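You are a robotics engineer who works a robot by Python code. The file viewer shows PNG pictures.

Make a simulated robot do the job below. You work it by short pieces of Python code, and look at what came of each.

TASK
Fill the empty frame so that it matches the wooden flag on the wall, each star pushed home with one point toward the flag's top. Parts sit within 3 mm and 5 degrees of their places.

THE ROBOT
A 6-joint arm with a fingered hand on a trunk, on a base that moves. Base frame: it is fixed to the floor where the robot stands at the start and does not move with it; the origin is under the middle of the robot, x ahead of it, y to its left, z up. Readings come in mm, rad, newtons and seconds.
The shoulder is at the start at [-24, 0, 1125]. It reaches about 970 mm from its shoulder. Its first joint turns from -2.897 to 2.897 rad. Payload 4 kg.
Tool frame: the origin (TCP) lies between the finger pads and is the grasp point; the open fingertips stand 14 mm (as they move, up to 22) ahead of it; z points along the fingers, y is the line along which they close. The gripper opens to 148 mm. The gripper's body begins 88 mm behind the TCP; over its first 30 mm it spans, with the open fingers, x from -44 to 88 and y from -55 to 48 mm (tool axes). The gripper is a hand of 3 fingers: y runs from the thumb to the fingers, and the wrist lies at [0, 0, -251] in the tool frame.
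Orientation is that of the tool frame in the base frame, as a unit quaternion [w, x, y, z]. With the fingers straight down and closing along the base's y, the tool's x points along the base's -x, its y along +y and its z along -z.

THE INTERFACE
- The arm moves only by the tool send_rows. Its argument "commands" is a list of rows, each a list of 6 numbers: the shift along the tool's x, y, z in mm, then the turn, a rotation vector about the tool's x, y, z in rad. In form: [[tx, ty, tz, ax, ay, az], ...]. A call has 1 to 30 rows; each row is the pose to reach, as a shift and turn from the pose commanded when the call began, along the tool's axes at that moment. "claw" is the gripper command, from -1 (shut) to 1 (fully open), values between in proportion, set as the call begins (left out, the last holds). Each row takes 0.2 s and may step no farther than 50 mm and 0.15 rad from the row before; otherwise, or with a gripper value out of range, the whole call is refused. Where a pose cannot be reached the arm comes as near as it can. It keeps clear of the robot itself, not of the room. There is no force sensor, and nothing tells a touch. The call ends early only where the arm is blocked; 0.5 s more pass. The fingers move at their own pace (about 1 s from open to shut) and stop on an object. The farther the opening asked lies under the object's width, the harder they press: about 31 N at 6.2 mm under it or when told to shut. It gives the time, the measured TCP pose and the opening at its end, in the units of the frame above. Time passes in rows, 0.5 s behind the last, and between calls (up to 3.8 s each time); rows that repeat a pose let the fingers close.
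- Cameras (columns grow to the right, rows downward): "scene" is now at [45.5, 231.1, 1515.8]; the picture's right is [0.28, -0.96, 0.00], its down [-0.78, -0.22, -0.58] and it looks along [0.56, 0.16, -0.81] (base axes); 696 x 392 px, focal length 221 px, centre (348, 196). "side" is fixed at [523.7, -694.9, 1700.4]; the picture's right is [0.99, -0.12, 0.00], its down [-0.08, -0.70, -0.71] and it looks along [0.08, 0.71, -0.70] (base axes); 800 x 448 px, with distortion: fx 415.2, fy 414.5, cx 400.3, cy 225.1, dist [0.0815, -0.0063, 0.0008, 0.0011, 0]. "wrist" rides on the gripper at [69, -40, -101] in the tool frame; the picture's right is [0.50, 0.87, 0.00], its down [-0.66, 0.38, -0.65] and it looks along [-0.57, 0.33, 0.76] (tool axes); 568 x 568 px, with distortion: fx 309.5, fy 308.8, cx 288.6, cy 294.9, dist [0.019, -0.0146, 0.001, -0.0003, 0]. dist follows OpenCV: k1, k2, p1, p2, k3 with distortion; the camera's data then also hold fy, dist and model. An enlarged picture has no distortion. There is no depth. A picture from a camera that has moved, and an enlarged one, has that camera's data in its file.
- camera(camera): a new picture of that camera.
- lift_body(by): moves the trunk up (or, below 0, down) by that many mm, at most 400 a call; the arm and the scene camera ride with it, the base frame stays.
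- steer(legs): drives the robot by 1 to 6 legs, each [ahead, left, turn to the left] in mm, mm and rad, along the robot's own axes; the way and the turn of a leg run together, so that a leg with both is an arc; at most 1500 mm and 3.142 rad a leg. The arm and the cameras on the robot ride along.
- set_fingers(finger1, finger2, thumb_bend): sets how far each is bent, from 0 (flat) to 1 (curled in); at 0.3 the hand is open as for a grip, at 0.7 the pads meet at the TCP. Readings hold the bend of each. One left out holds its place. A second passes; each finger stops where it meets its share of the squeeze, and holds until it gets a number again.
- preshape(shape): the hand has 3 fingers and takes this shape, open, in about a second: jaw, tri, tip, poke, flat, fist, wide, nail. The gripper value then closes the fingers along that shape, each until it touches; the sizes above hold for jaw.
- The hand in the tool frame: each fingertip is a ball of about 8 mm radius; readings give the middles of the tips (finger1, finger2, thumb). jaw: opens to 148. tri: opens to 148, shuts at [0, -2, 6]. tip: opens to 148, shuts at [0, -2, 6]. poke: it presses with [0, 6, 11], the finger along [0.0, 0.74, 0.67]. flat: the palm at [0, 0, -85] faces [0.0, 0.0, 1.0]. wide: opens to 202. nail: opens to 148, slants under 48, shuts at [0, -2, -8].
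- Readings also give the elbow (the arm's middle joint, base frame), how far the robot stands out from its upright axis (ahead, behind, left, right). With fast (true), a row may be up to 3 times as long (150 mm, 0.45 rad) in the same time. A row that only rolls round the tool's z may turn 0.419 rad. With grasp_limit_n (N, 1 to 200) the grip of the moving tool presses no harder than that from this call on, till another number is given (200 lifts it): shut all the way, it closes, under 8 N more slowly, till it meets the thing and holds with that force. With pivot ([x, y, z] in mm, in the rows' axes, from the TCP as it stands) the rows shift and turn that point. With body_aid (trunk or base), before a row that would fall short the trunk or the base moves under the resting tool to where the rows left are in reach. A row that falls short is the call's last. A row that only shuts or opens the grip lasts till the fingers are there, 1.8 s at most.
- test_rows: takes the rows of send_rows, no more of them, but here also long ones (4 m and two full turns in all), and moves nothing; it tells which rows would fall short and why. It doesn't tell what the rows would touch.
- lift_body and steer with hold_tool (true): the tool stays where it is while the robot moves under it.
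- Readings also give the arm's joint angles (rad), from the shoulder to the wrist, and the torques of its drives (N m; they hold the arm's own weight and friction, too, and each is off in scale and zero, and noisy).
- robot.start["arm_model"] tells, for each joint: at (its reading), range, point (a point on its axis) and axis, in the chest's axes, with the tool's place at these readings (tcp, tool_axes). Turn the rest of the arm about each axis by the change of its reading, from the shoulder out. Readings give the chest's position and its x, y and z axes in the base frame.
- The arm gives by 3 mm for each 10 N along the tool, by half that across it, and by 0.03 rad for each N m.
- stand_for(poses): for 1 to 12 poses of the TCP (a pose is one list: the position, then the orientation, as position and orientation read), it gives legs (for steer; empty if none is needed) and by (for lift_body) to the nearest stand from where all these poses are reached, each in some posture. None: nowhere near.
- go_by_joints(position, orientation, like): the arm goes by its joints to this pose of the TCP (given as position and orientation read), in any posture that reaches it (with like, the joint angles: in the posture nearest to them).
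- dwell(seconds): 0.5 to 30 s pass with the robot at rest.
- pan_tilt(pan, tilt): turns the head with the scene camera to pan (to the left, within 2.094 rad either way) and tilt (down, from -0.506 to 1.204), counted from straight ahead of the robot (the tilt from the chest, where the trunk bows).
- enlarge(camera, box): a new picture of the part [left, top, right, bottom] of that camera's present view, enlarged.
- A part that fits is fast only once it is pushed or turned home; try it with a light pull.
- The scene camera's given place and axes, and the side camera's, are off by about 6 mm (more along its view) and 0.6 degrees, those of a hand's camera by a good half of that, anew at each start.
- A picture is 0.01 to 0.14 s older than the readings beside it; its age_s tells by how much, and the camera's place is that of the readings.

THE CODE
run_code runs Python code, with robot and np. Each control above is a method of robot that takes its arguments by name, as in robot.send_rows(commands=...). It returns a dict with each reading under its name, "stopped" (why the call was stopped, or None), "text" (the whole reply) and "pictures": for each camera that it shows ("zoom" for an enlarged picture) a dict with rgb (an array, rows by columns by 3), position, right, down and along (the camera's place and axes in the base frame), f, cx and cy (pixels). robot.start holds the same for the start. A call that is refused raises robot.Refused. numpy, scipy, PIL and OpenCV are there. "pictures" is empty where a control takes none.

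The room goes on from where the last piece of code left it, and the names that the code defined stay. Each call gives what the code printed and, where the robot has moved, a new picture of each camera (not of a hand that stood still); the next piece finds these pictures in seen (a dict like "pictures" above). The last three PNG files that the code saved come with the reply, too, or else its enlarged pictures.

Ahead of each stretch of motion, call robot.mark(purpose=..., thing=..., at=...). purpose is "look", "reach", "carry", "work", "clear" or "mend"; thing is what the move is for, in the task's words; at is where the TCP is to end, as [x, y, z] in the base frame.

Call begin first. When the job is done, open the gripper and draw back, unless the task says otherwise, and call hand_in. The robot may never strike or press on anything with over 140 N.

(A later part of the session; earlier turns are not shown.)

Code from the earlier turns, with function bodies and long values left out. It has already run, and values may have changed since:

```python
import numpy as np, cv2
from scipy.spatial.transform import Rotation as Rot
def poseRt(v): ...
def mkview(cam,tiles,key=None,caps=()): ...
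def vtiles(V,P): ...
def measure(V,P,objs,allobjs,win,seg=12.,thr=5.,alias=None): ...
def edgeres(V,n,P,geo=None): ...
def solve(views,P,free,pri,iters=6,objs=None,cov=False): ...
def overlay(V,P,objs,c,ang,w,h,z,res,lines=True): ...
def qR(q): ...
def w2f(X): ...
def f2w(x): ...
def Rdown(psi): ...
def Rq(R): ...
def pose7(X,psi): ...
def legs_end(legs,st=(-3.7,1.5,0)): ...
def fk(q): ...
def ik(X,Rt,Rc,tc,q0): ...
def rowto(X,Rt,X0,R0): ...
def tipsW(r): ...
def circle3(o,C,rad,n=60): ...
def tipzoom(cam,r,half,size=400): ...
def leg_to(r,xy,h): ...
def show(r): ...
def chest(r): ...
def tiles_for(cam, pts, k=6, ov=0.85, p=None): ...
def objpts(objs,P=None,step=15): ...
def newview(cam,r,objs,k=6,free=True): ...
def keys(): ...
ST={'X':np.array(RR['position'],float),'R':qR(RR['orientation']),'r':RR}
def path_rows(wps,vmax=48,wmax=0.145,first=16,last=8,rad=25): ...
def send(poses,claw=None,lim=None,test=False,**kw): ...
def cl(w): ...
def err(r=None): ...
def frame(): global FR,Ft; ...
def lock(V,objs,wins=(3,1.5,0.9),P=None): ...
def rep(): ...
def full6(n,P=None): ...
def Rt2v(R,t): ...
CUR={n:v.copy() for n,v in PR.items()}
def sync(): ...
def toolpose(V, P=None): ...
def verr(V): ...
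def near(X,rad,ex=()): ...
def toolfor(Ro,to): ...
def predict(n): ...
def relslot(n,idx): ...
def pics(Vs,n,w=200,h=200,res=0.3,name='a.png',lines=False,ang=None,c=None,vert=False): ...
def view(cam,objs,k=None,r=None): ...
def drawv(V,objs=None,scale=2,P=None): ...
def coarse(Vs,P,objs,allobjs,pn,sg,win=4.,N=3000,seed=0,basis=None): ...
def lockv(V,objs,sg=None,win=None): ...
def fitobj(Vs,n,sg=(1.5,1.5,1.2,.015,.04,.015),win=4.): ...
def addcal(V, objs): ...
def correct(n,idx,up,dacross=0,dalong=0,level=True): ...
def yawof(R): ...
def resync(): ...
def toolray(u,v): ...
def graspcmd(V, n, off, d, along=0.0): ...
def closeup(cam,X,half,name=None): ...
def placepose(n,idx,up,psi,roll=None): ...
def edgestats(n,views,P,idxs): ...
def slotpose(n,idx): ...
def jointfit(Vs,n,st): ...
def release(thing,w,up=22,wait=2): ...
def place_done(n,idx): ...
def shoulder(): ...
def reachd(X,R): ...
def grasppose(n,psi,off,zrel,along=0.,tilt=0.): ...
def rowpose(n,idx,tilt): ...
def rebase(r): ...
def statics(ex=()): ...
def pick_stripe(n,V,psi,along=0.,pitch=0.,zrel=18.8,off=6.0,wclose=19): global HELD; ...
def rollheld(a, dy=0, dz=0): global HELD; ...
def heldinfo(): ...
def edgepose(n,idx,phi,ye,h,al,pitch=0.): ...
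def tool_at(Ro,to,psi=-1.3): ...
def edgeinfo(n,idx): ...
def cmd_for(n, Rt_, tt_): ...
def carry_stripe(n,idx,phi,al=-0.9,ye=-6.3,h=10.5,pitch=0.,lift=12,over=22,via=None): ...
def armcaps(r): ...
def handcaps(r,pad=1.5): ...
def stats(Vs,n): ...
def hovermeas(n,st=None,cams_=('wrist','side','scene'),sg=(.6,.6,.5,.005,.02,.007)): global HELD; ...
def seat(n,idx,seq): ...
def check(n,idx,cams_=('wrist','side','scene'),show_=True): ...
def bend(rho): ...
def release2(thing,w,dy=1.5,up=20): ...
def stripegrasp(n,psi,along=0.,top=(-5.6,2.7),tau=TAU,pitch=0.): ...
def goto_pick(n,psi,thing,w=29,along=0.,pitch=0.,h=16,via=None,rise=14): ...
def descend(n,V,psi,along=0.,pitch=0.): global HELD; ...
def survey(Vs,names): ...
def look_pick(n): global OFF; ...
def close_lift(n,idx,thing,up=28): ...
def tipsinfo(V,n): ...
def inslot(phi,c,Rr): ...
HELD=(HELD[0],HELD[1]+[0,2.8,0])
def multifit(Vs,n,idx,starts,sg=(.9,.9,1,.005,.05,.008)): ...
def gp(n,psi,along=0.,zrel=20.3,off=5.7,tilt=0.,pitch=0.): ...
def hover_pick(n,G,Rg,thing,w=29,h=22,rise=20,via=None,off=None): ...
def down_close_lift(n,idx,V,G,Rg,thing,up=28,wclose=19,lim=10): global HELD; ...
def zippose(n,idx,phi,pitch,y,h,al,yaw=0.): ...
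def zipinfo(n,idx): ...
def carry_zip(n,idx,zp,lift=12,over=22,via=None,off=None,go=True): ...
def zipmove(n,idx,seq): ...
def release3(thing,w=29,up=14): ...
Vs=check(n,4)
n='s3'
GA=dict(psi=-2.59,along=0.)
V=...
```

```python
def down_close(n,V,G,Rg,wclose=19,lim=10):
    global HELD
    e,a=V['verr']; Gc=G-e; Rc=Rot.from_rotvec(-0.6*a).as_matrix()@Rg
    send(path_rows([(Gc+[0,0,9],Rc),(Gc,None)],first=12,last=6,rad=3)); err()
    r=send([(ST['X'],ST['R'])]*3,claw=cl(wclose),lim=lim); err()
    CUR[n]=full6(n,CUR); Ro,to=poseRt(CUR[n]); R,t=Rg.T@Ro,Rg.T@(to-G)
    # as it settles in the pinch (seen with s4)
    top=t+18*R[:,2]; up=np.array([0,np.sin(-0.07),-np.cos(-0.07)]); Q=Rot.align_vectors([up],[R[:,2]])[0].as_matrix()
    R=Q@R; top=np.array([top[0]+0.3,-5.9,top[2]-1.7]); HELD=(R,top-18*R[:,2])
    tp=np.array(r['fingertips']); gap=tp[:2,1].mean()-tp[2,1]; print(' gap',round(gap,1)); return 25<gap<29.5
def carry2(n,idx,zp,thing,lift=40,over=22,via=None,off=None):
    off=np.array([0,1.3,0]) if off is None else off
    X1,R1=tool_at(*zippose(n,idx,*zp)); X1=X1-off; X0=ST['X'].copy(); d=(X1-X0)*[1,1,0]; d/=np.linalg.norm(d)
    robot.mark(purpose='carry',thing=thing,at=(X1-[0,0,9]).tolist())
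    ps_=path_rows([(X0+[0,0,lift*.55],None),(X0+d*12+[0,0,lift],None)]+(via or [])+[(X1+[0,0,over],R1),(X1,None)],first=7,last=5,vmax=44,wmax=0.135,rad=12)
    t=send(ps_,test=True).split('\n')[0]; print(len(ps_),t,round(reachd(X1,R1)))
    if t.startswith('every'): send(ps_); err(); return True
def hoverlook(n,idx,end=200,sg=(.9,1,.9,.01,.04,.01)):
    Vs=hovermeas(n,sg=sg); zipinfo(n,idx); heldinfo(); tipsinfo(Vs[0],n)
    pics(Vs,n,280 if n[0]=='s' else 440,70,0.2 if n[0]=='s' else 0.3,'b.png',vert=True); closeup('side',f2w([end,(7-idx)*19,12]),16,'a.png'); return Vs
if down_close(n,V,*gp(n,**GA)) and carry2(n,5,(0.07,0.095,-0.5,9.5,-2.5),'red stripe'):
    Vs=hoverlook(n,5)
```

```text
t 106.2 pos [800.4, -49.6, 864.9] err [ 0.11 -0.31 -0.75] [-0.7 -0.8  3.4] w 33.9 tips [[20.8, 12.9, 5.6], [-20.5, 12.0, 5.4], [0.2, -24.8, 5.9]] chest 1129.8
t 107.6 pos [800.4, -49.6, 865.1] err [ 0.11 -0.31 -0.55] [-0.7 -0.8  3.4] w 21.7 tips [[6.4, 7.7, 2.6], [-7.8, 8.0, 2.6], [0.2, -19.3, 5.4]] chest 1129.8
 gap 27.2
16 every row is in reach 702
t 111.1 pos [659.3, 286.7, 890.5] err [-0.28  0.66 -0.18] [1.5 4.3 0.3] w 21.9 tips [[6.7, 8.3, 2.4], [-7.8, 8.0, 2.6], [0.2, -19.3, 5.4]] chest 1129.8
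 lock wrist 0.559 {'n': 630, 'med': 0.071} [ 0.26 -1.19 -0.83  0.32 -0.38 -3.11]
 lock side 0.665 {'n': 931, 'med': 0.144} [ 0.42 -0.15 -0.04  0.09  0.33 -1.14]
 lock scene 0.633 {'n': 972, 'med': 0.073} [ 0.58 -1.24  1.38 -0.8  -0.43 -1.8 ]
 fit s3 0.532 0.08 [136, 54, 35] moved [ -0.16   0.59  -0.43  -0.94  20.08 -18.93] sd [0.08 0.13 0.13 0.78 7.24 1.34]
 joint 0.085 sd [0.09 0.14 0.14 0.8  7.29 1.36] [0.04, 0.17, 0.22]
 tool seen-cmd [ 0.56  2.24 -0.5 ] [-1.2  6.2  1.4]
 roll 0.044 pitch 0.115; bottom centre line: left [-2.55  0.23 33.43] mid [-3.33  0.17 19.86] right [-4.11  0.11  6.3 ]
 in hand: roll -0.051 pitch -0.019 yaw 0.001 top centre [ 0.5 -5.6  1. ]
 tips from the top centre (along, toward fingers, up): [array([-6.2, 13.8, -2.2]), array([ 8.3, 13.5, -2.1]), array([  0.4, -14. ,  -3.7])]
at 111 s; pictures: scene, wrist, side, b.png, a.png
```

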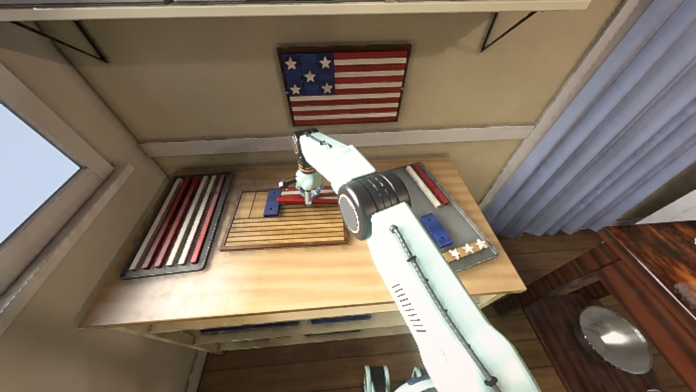

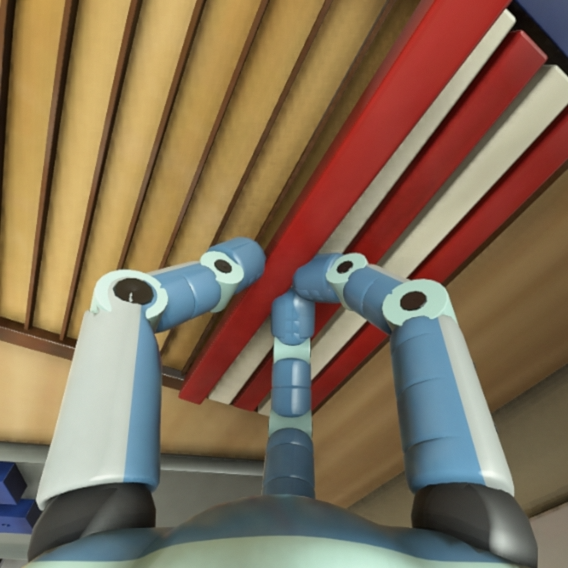

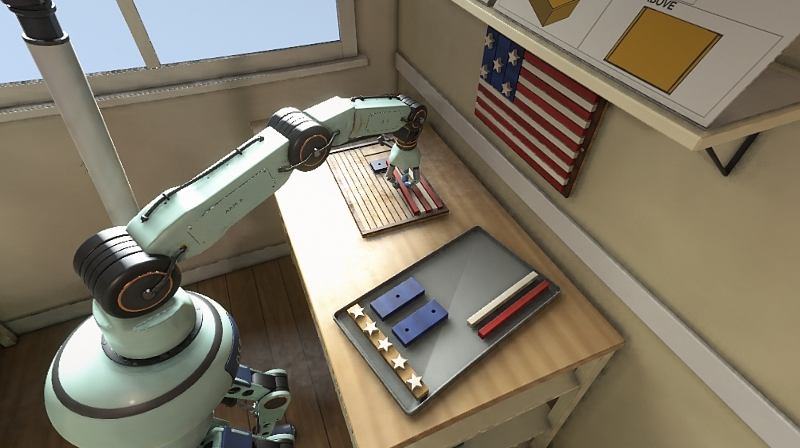

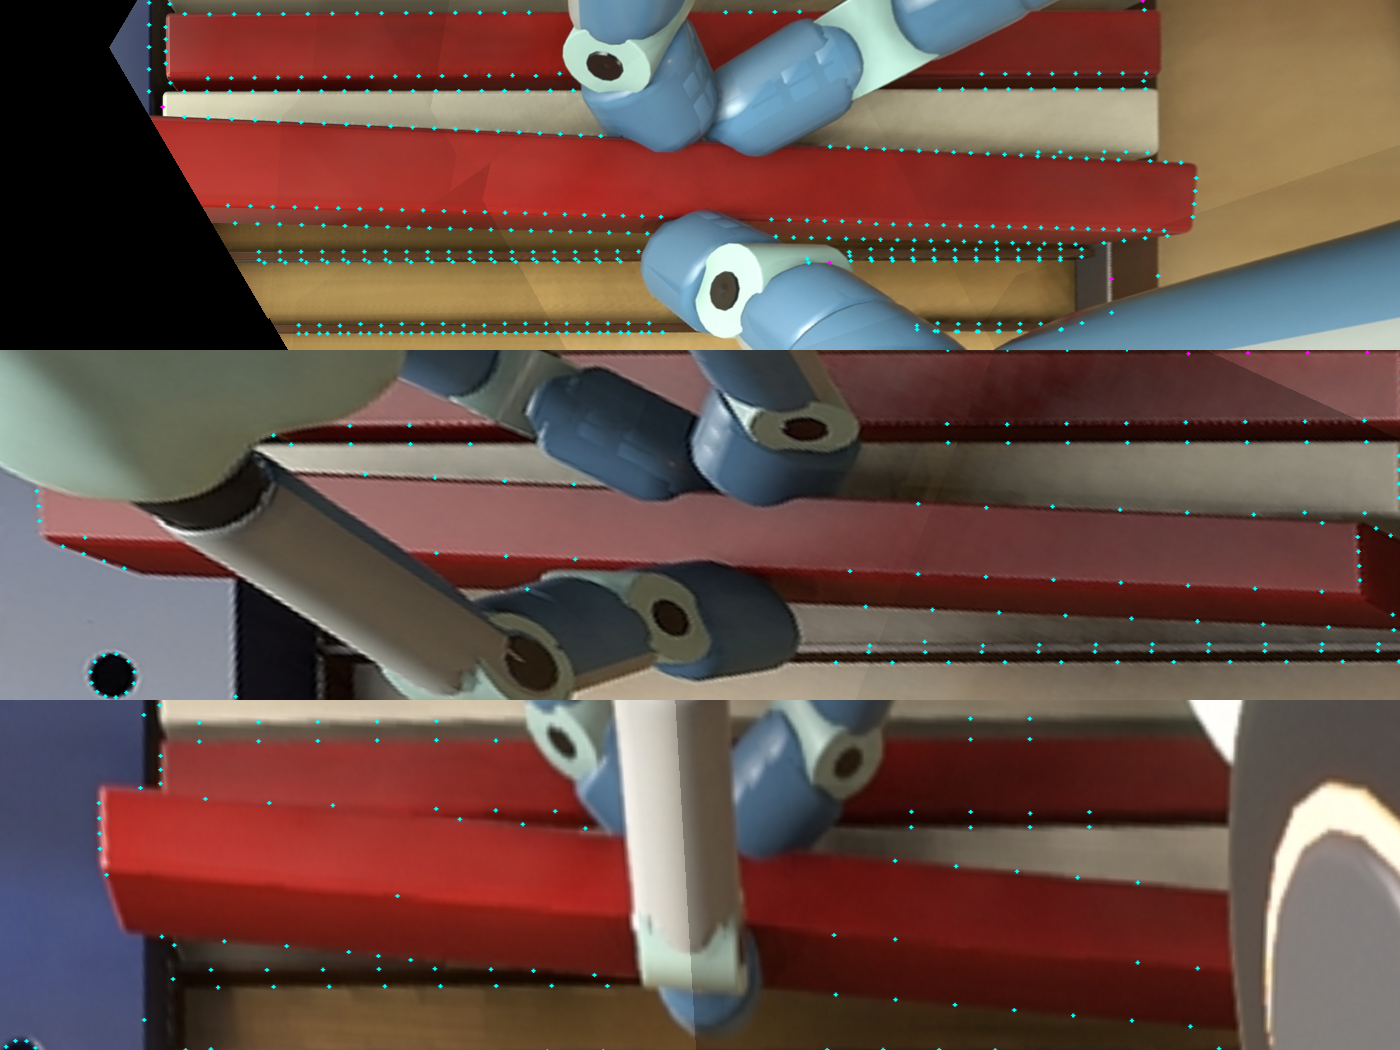

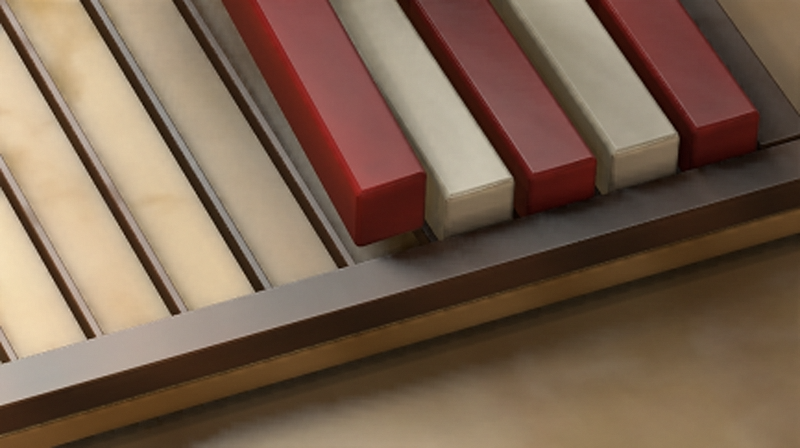

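```python
zipmove(n,5,[(0.045,0.105,0,3.0,-2.2),(0.045,0.092,0,0.8,-0.3),(0.045,0.09,0,0.4,0.5)])
Vs=hoverlook(n,5,sg=(.6,.6,.6,.006,.03,.008))
```

```text
t 111.9 pos [659.6, 283.8, 882.1] err [-0.83  1.49  0.13] [ 2.7 -1.2 -0.5] w 21.8 tips [[6.8, 8.2, 3.4], [-7.8, 8.0, 2.6], [0.2, -19.3, 5.4]] chest 1129.8
 lock wrist 0.555 {'n': 603, 'med': 0.072} [-0.74  0.91  1.44  1.03 -0.2  -3.05]
 lock side 0.68 {'n': 912, 'med': 0.147} [ 0.42 -0.15 -0.05  0.1   0.32 -1.15]
 lock scene 0.619 {'n': 956, 'med': 0.076} [ 0.42 -1.37  1.19 -0.92 -0.31 -1.85]
 fit s3 0.541 0.097 [131, 45, 36] moved [-0.51  1.28  0.46  0.79 -0.28 11.19] sd [0.09 0.14 0.13 0.78 7.68 1.54]
 joint 0.088 sd [0.09 0.15 0.14 0.81 7.7  1.58] [0.04, 0.32, 0.28]
 tool seen-cmd [ 0.22  1.51 -0.35] [-0.4  0.3  1.5]
 roll 0.052 pitch 0.078; bottom centre line: left [ 0.56 -0.72 20.92] mid [ 0.2  -0.56 11.69] right [-0.16 -0.39  2.47]
 in hand: roll -0.051 pitch -0.008 yaw 0.001 top centre [ 2.1 -5.7  0.6]
 tips from the top centre (along, toward fingers, up): [array([-4.6, 13.7, -3.5]), array([10. , 13.6, -2.6]), array([  2. , -13.8,  -4. ])]
at 112 s; pictures: scene, wrist, side, b.png, a.png
```

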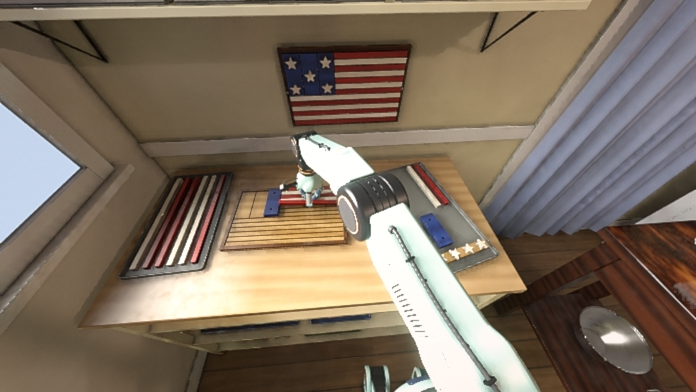

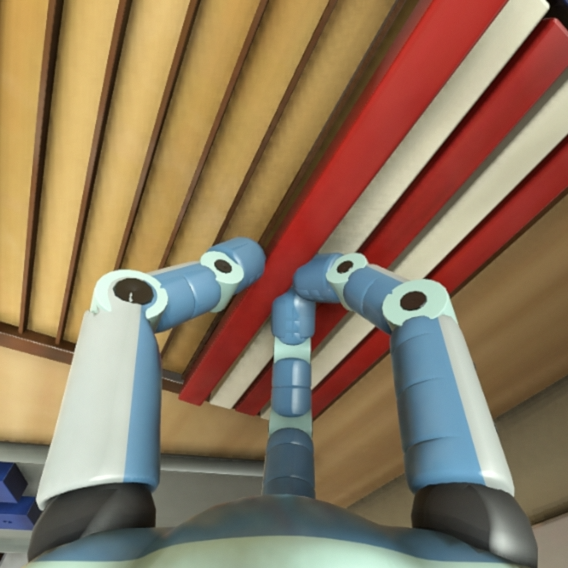

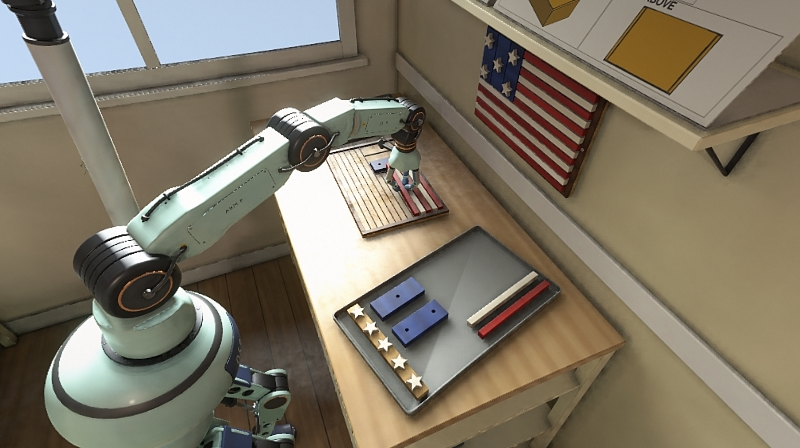

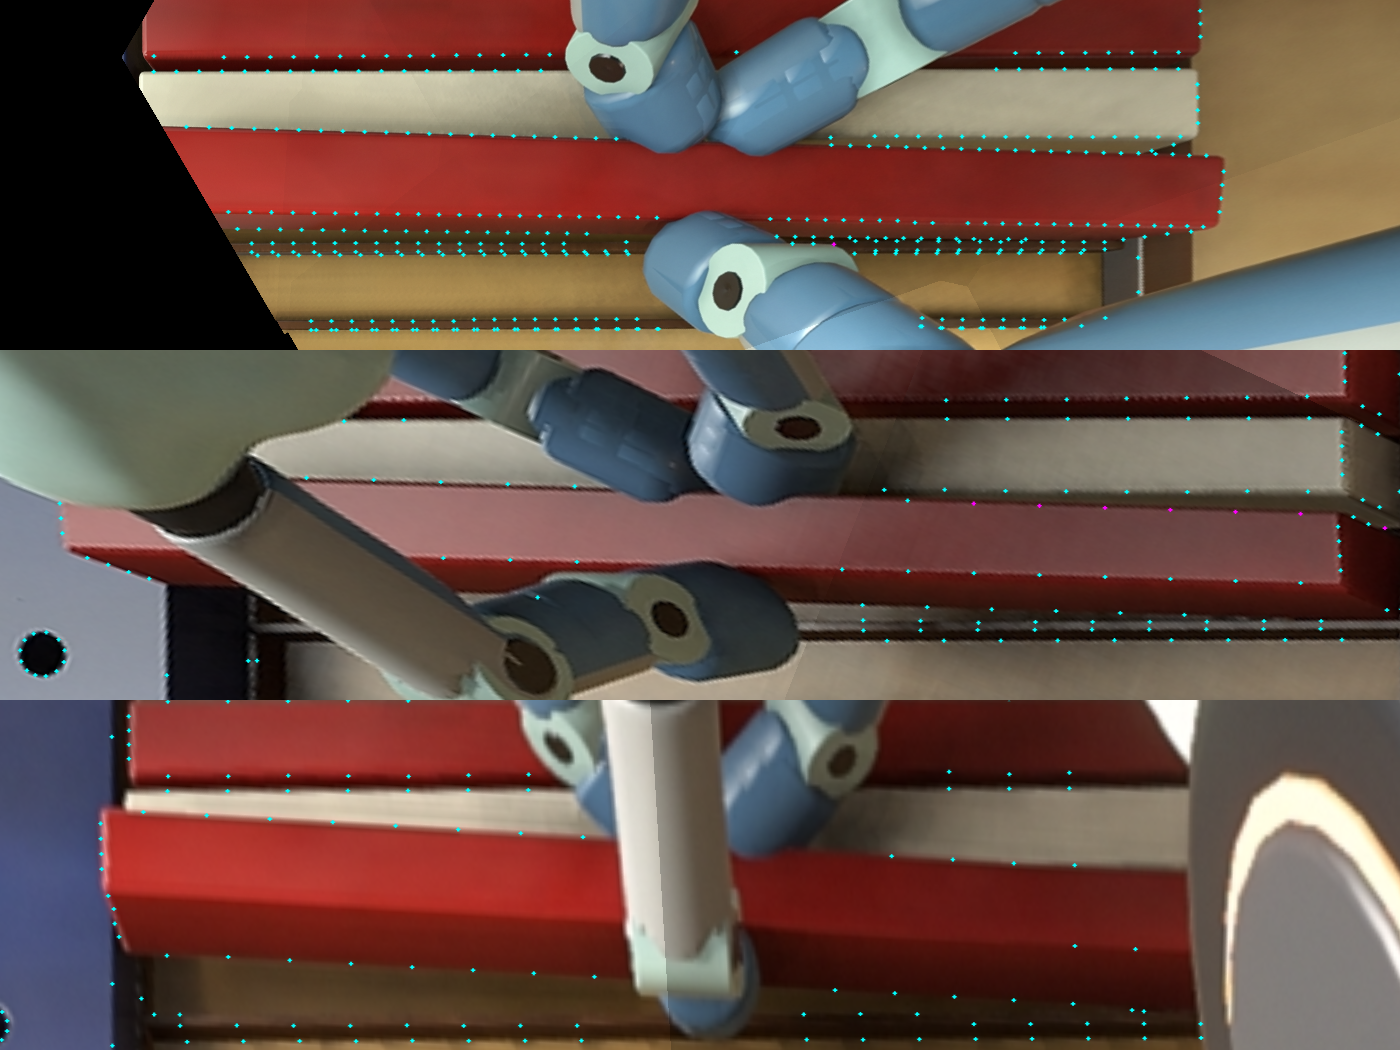

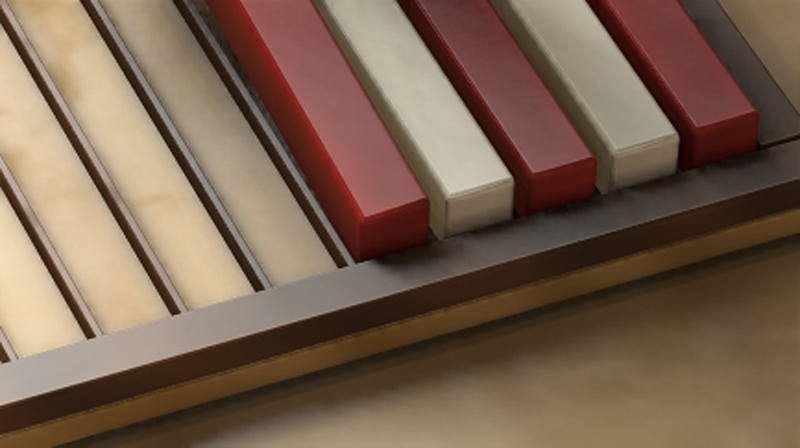

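```python
release3('red stripe',w=33)
Vs=check(n,5); closeup('side',f2w([200,38,12]),16,'a.png')
```

```text
t 113.8 pos [659.1, 282.2, 895.4] err [-1.33 -0.11 -0.57] [ 1.5 -2.8 -0.5] w 33.1 tips [[20.3, 12.2, 6.4], [-22.9, 13.0, 7.0], [-0.5, -25.1, 5.8]] chest 1129.8
 lock wrist 0.597 {'n': 668, 'med': 0.071} [ 0.91 -0.61 -0.8   0.21 -0.78 -2.97]
 lock side 0.675 {'n': 969, 'med': 0.142} [ 0.41 -0.16 -0.02  0.1   0.34 -1.18]
 lock scene 0.667 {'n': 995, 'med': 0.076} [ 0.72 -1.26  1.33 -0.88 -0.52 -1.78]
 fit s3 0.589 0.121 [89, 34, 36] moved [ 0.01  0.33 -0.56  0.53  7.32  1.25] sd [ 0.23  0.16  0.22  1.21 14.73  2.42]
 in slot axes: along,across,up [-0.32  0.1  -0.56] roll,pitch,yaw mrad [-7.3 -1.2  0.5]
at 114 s; pictures: scene, wrist, side, b.png, a.png
```

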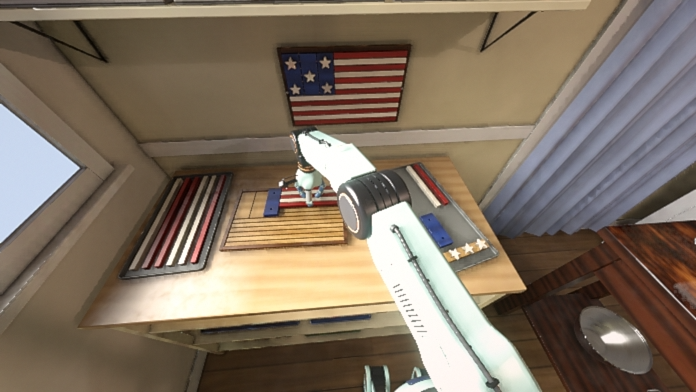

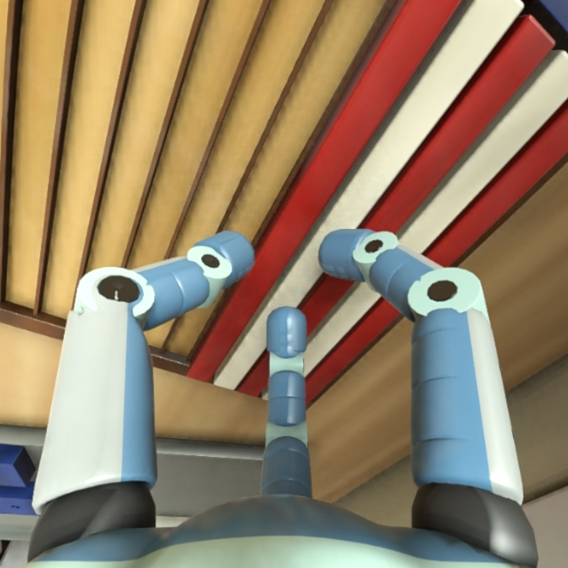

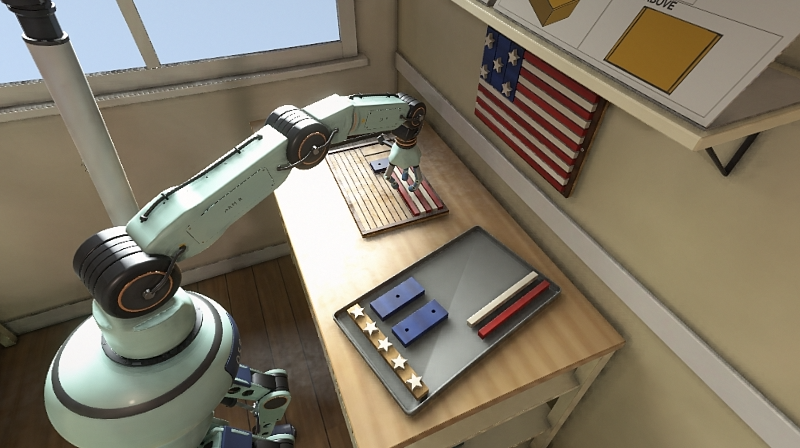

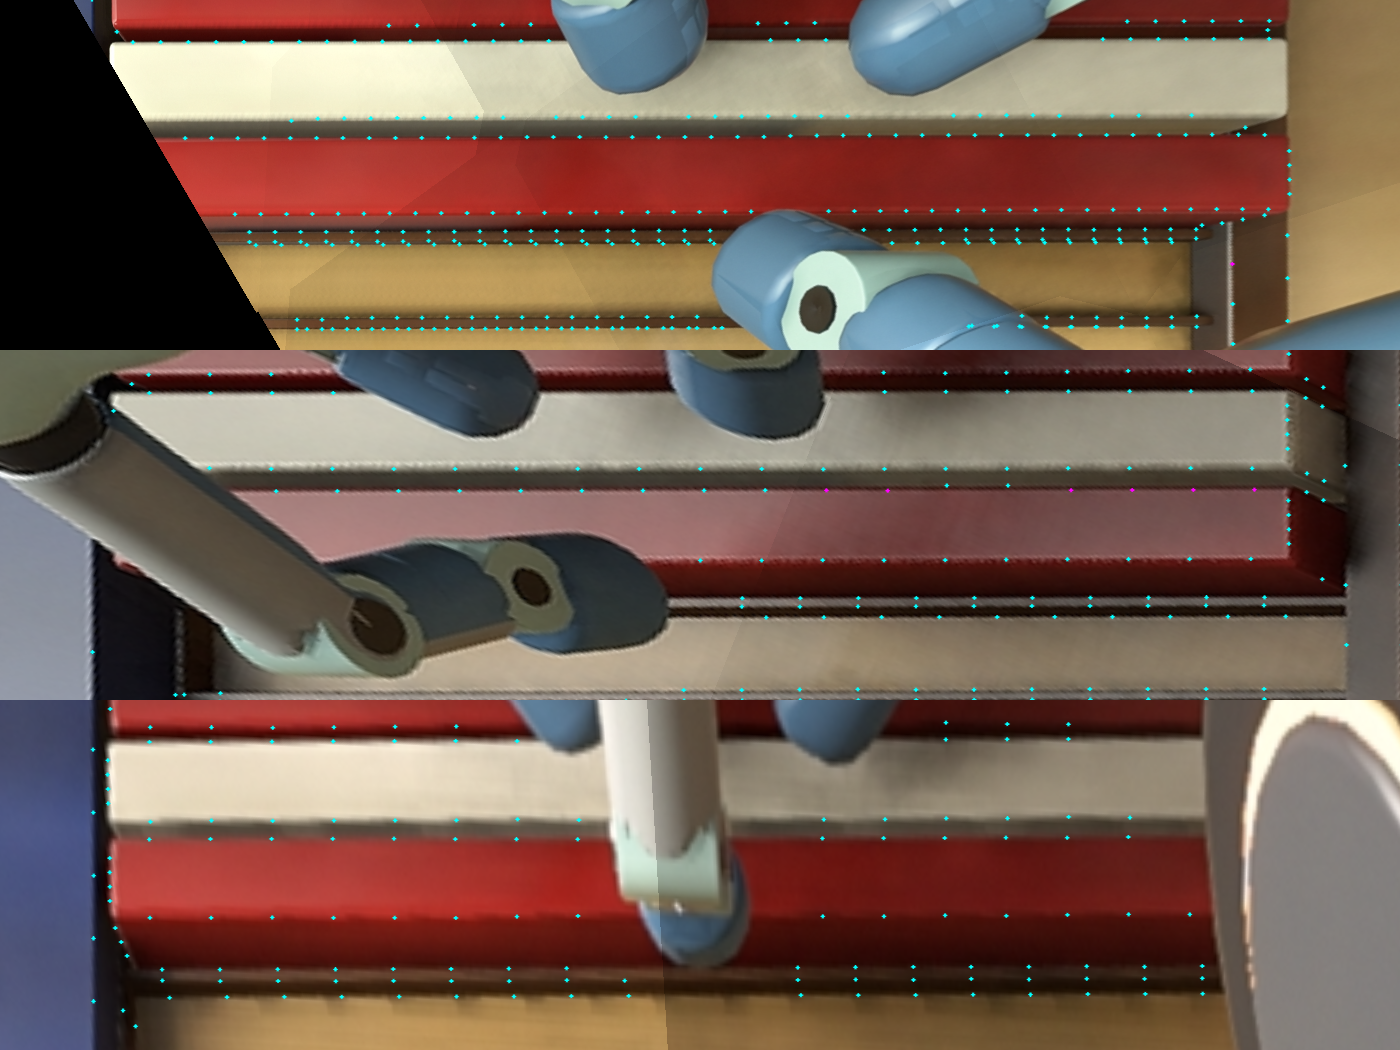

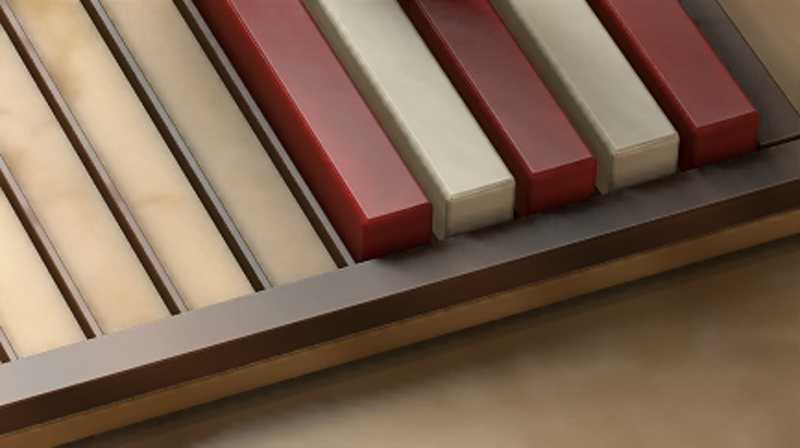

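```python
place_done('s3',5)
def down_close(n,V,G,Rg,wclose=19,lim=10):
    global HELD
    e,a=V['verr']; Gc=G-e; Rc=Rot.from_rotvec(-0.6*a).as_matrix()@Rg
    send(path_rows([(Gc+[0,0,9],Rc),(Gc,None)],first=12,last=6,rad=3)); err()
    r=send([(ST['X'],ST['R'])]*3,claw=cl(wclose),lim=lim); err()
    CUR[n]=full6(n,CUR); Ro,to=poseRt(CUR[n]); R,t=Rg.T@Ro,Rg.T@(to-G)
    top=t+18*R[:,2]; u=R[:,2]; Q=Rot.from_rotvec([-0.06-np.arctan2(u[1],-u[2]),0,0]).as_matrix()
    R=Q@R; top=np.array([top[0]+0.3,-5.8,top[2]-1.5]); HELD=(R,top-18*R[:,2]); heldinfo()
    tp=np.array(r['fingertips']); gap=tp[:2,1].mean()-tp[2,1]; print(' gap',round(gap,1)); return 25<gap<29.5
n='s5'; GA=dict(psi=-2.59,along=-4.,pitch=0.06)
print(round(reachd(*gp(n,**GA))), round(reachd(*gp('s6',-2.59,along=-8.,pitch=0.10,tilt=0.05))))
if hover_pick(n,*gp(n,**GA),'white stripe',w=29,rise=10):
    V=look_pick(n); pics([V],n,110,280,0.3,'b.png',ang=0.547)
```

```text
712 711
13 every row is in reach 713 lowest [888, 891, 892, 892, 893, 893, 894, 895, 895, 896, 887, 878, 872]
t 116.9 pos [853.3, -143.1, 889.0] err [-0.41  0.89  1.6 ] [ 4.7 -3.1  3.4] w 29.0 tips [[18.8, 10.9, 5.4], [-18.8, 11.2, 6.0], [0.5, -22.5, 5.8]] chest 1129.8
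 lock wrist 0.572 {'n': 132, 'med': 0.071} [-0.15 -0.25 -0.91 -0.6  -1.58  1.23]
 part score 0.697 moved [-0.11  0.24  1.23]
 tool seen-cmd [-0.3   1.44  1.47] [ 5.8 -0.5  1.7]
at 117 s; pictures: scene, wrist, side, b.png
```

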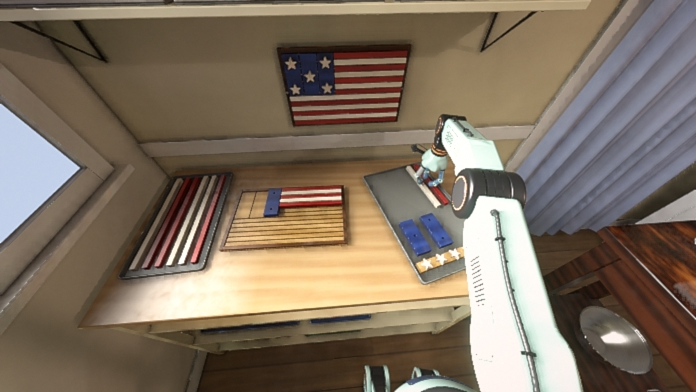

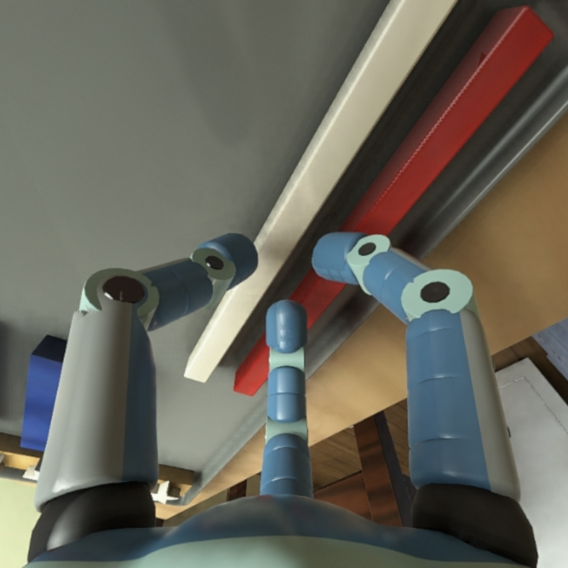

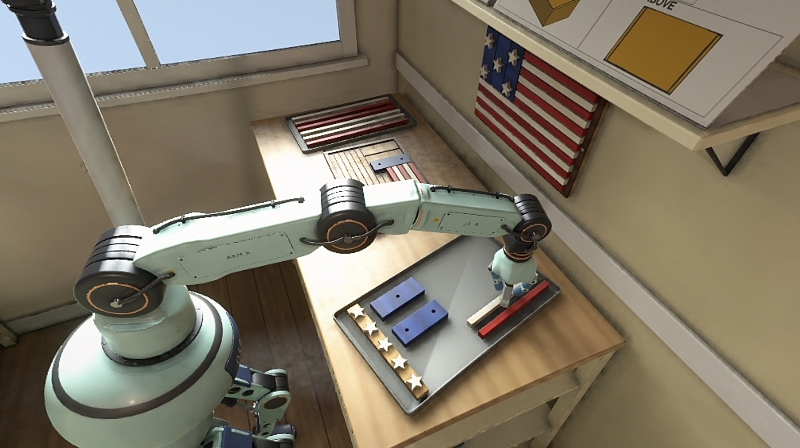

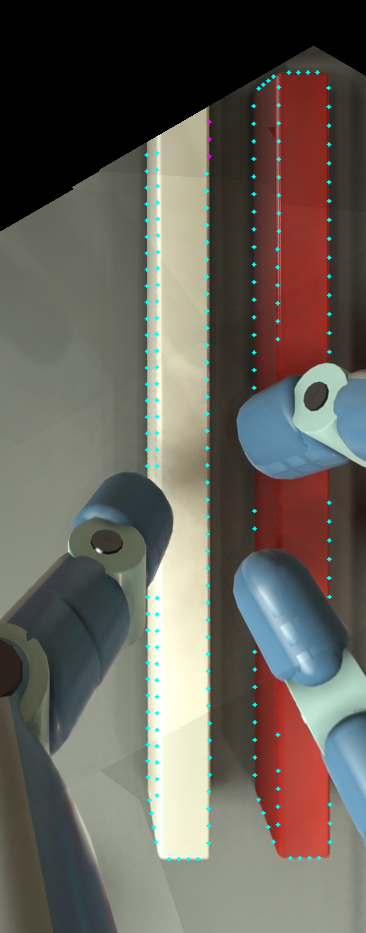

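```python
V['verr'][0][2]=1.0
if down_close(n,V,*gp(n,**GA)) and carry2(n,6,(0.06,0.09,-0.5,9.5,-2.5),'white stripe'):
    Vs=hoverlook(n,6)
```

```text
t 117.8 pos [853.4, -143.8, 865.1] err [ 0.48 -0.1   0.7 ] [1.7 5.1 1.2] w 29.0 tips [[18.8, 10.9, 5.4], [-18.8, 11.2, 6.0], [0.5, -22.5, 5.8]] chest 1129.8
t 119.3 pos [853.5, -143.7, 865.4] err [ 0.58 -0.    1.  ] [0.3 2.7 1.2] w 20.4 tips [[7.9, 6.3, 2.5], [-7.5, 6.4, 3.1], [-0.1, -18.6, 5.2]] chest 1129.8
 in hand: roll -0.060 pitch 0.060 yaw 0.004 top centre [ 4.5 -5.8  1. ]
 gap 25.0
at 119 s; pictures: scene, wrist, side
```

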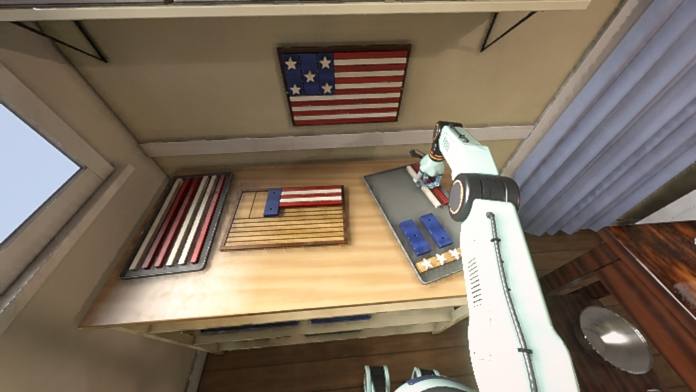

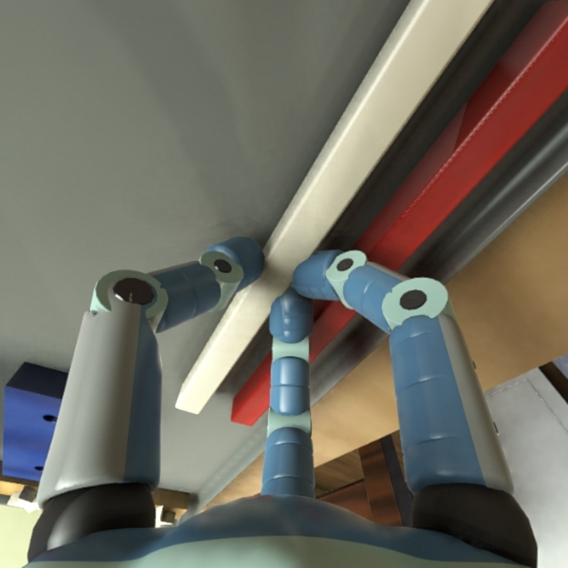

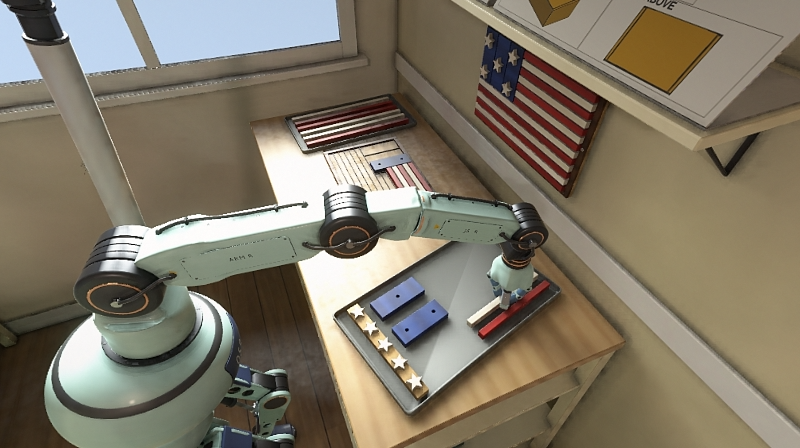

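```python
robot.mark(purpose='carry',thing='white stripe',at=(slotpose(n,6)[1]+[0,0,26]).tolist())
X0=ST['X'].copy(); r=send([(X0+[0,0,6],ST['R']),(X0+[0,0,16],ST['R']),(X0+[0,0,28],ST['R'])]); err()
rollheld(0.08,0,1.0)
Vs=hovermeas(n,statics([n]),sg=(1,1.3,1.4,.012,.12,.015)); heldinfo(); tipsinfo(Vs[0],n)
pics(Vs,n,110,280,0.3,'b.png',ang=0.547)
closeup('side',CUR[n][:3]+[0,0,9],40,'a.png')
```

```text
t 120.4 pos [854.5, -143.1, 891.4] err [ 1.58  0.6  -1.  ] [0.3 2.7 1.2] w 20.3 tips [[9.0, 7.3, 3.0], [-9.3, 6.0, 3.8], [0.1, -20.1, 5.5]] chest 1129.8
 lock wrist 0.533 {'n': 129, 'med': 0.097} [-2.04 -0.51 -1.2   1.12  2.39  0.5 ]
 lock side 0.665 {'n': 1017, 'med': 0.116} [-0.29  0.08 -0.07  0.11  0.48  0.55]
 lock scene 0.674 {'n': 1250, 'med': 0.202} [0.31 0.99 0.21 1.31 0.39 0.74]
 fit s5 0.641 0.263 [96, 48, 62] moved [ -0.69  -0.26   0.18  -8.1  -48.69   0.86] sd [0.09 0.09 0.12 0.62 7.3  1.22]
 joint 0.165 sd [0.1  0.09 0.13 0.58 6.74 1.23] [0.09, 0.21, 0.27]
 tool seen-cmd [0.17 1.27 0.14] [2.8 2.9 2.3]
 in hand: roll -0.032 pitch 0.061 yaw 0.007 top centre [ 3.7 -6.8  1.9]
 tips from the top centre (along, toward fingers, up): [array([-5.4, 14. , -1.3]), array([12.8, 12.8, -3.1]), array([  3.5, -13.4,  -3.4])]
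at 120 s; pictures: scene, wrist, side, b.png, a.png
```

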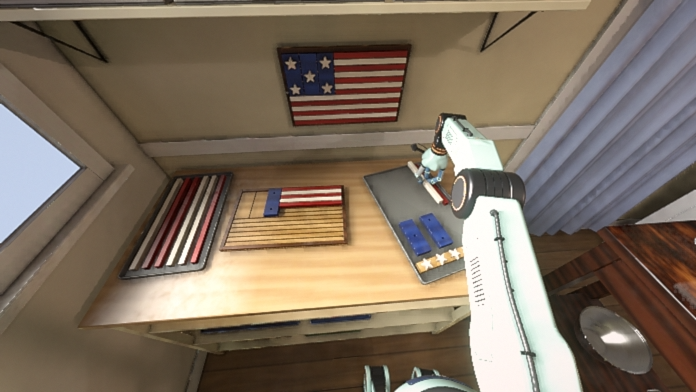

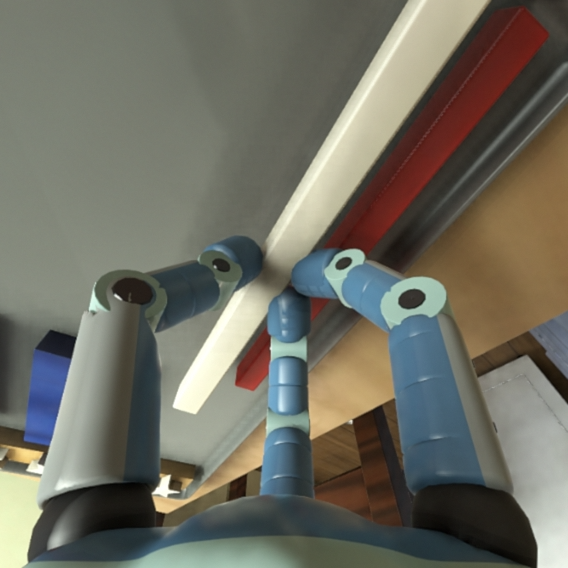

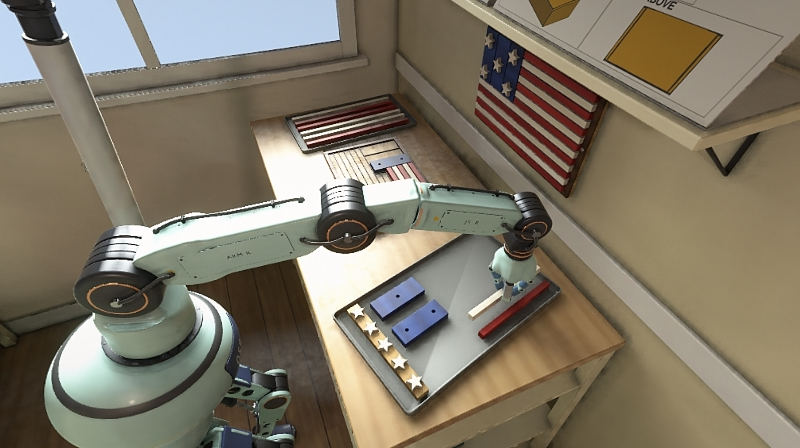

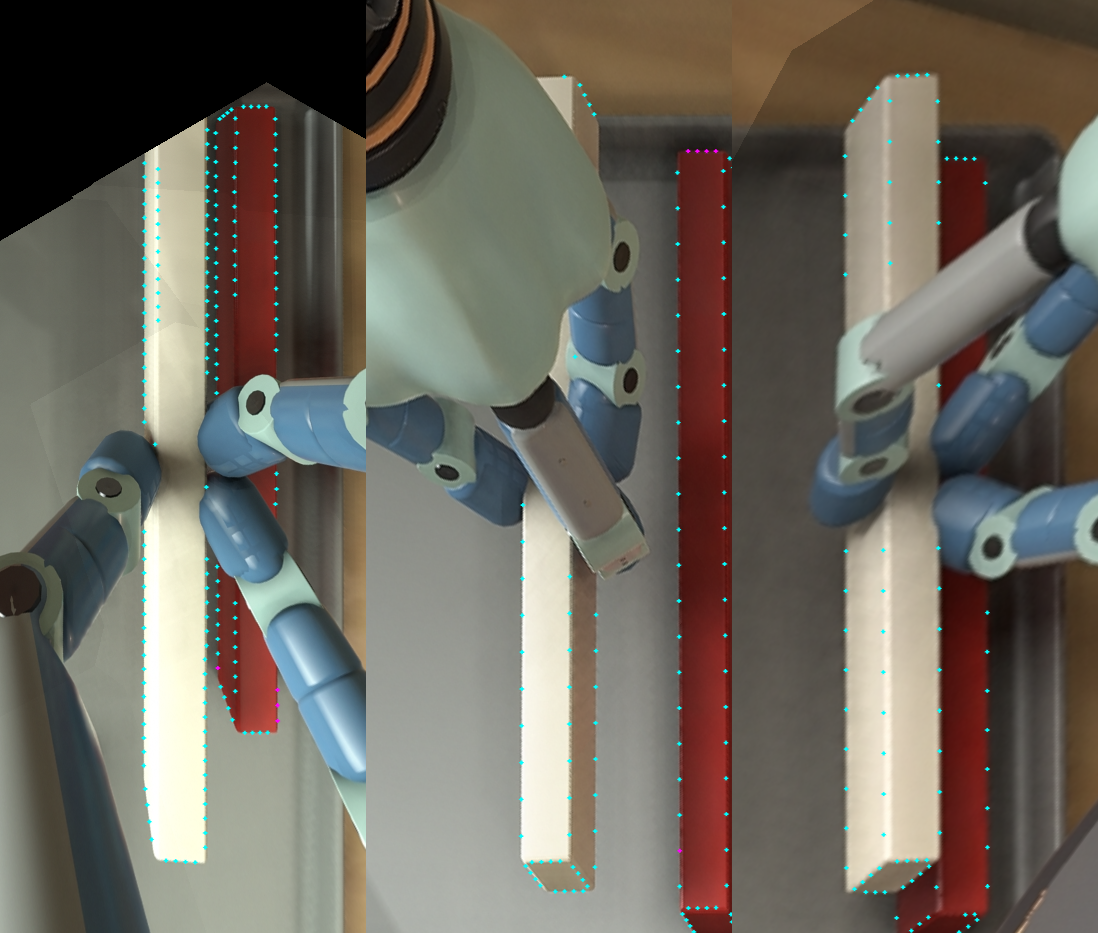

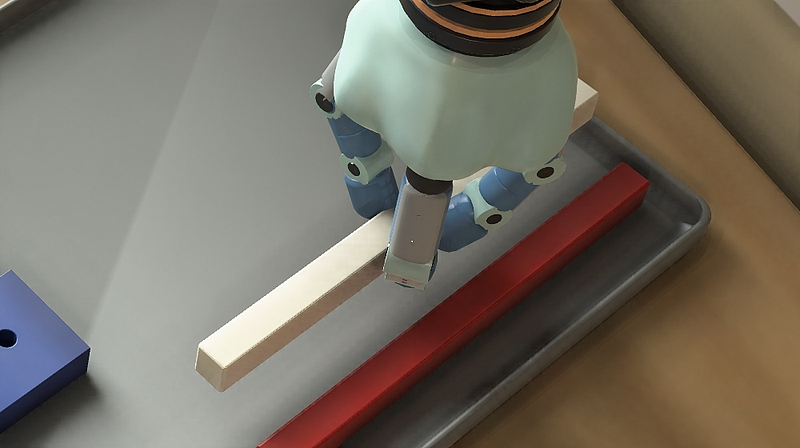

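```python
if carry_zip(n,6,(0.06,0.09,-0.5,9.5,-2.5),off=np.array([0,1.5,0])):
    Vs=hoverlook(n,6)
```

```text
15 every row is in reach 672
t 123.9 pos [642.4, 277.8, 891.3] err [-0.81  0.11  0.29] [-0.   3.4  0.3] w 21.9 tips [[9.8, 6.9, 3.6], [-9.6, 7.2, 4.5], [0.4, -20.2, 4.8]] chest 1129.8
 lock wrist 0.559 {'n': 619, 'med': 0.077} [-0.52 -0.31 -0.83  0.36 -0.86 -3.82]
 lock side 0.667 {'n': 920, 'med': 0.15} [ 0.37 -0.15  0.03  0.08  0.36 -1.06]
 lock scene 0.627 {'n': 1001, 'med': 0.077} [ 0.4  -1.74  1.   -1.35 -0.01 -1.89]
 fit s5 0.715 0.268 [130, 54, 60] moved [-0.08  0.5   0.26  5.37 -0.11  8.87] sd [0.07 0.09 0.11 0.65 6.91 1.15]
 joint 0.097 sd [0.08 0.1  0.12 0.68 6.76 1.17] [0.22, 0.22, 0.19]
 tool seen-cmd [ 0.19  1.95 -0.  ] [-1.8  3.5 -0.3]
 roll 0.050 pitch 0.080; bottom centre line: left [-2.49 -0.75 29.91] mid [-2.87 -0.21 20.41] right [-3.25  0.33 10.92]
 in hand: roll -0.025 pitch 0.070 yaw 0.001 top centre [ 4.4 -6.6  1.7]
 tips from the top centre (along, toward fingers, up): [array([-5.5, 13.5, -1.9]), array([13.7, 13.7, -4.1]), array([  3.8, -13.7,  -3. ])]
at 124 s; pictures: scene, wrist, side, b.png, a.png
```

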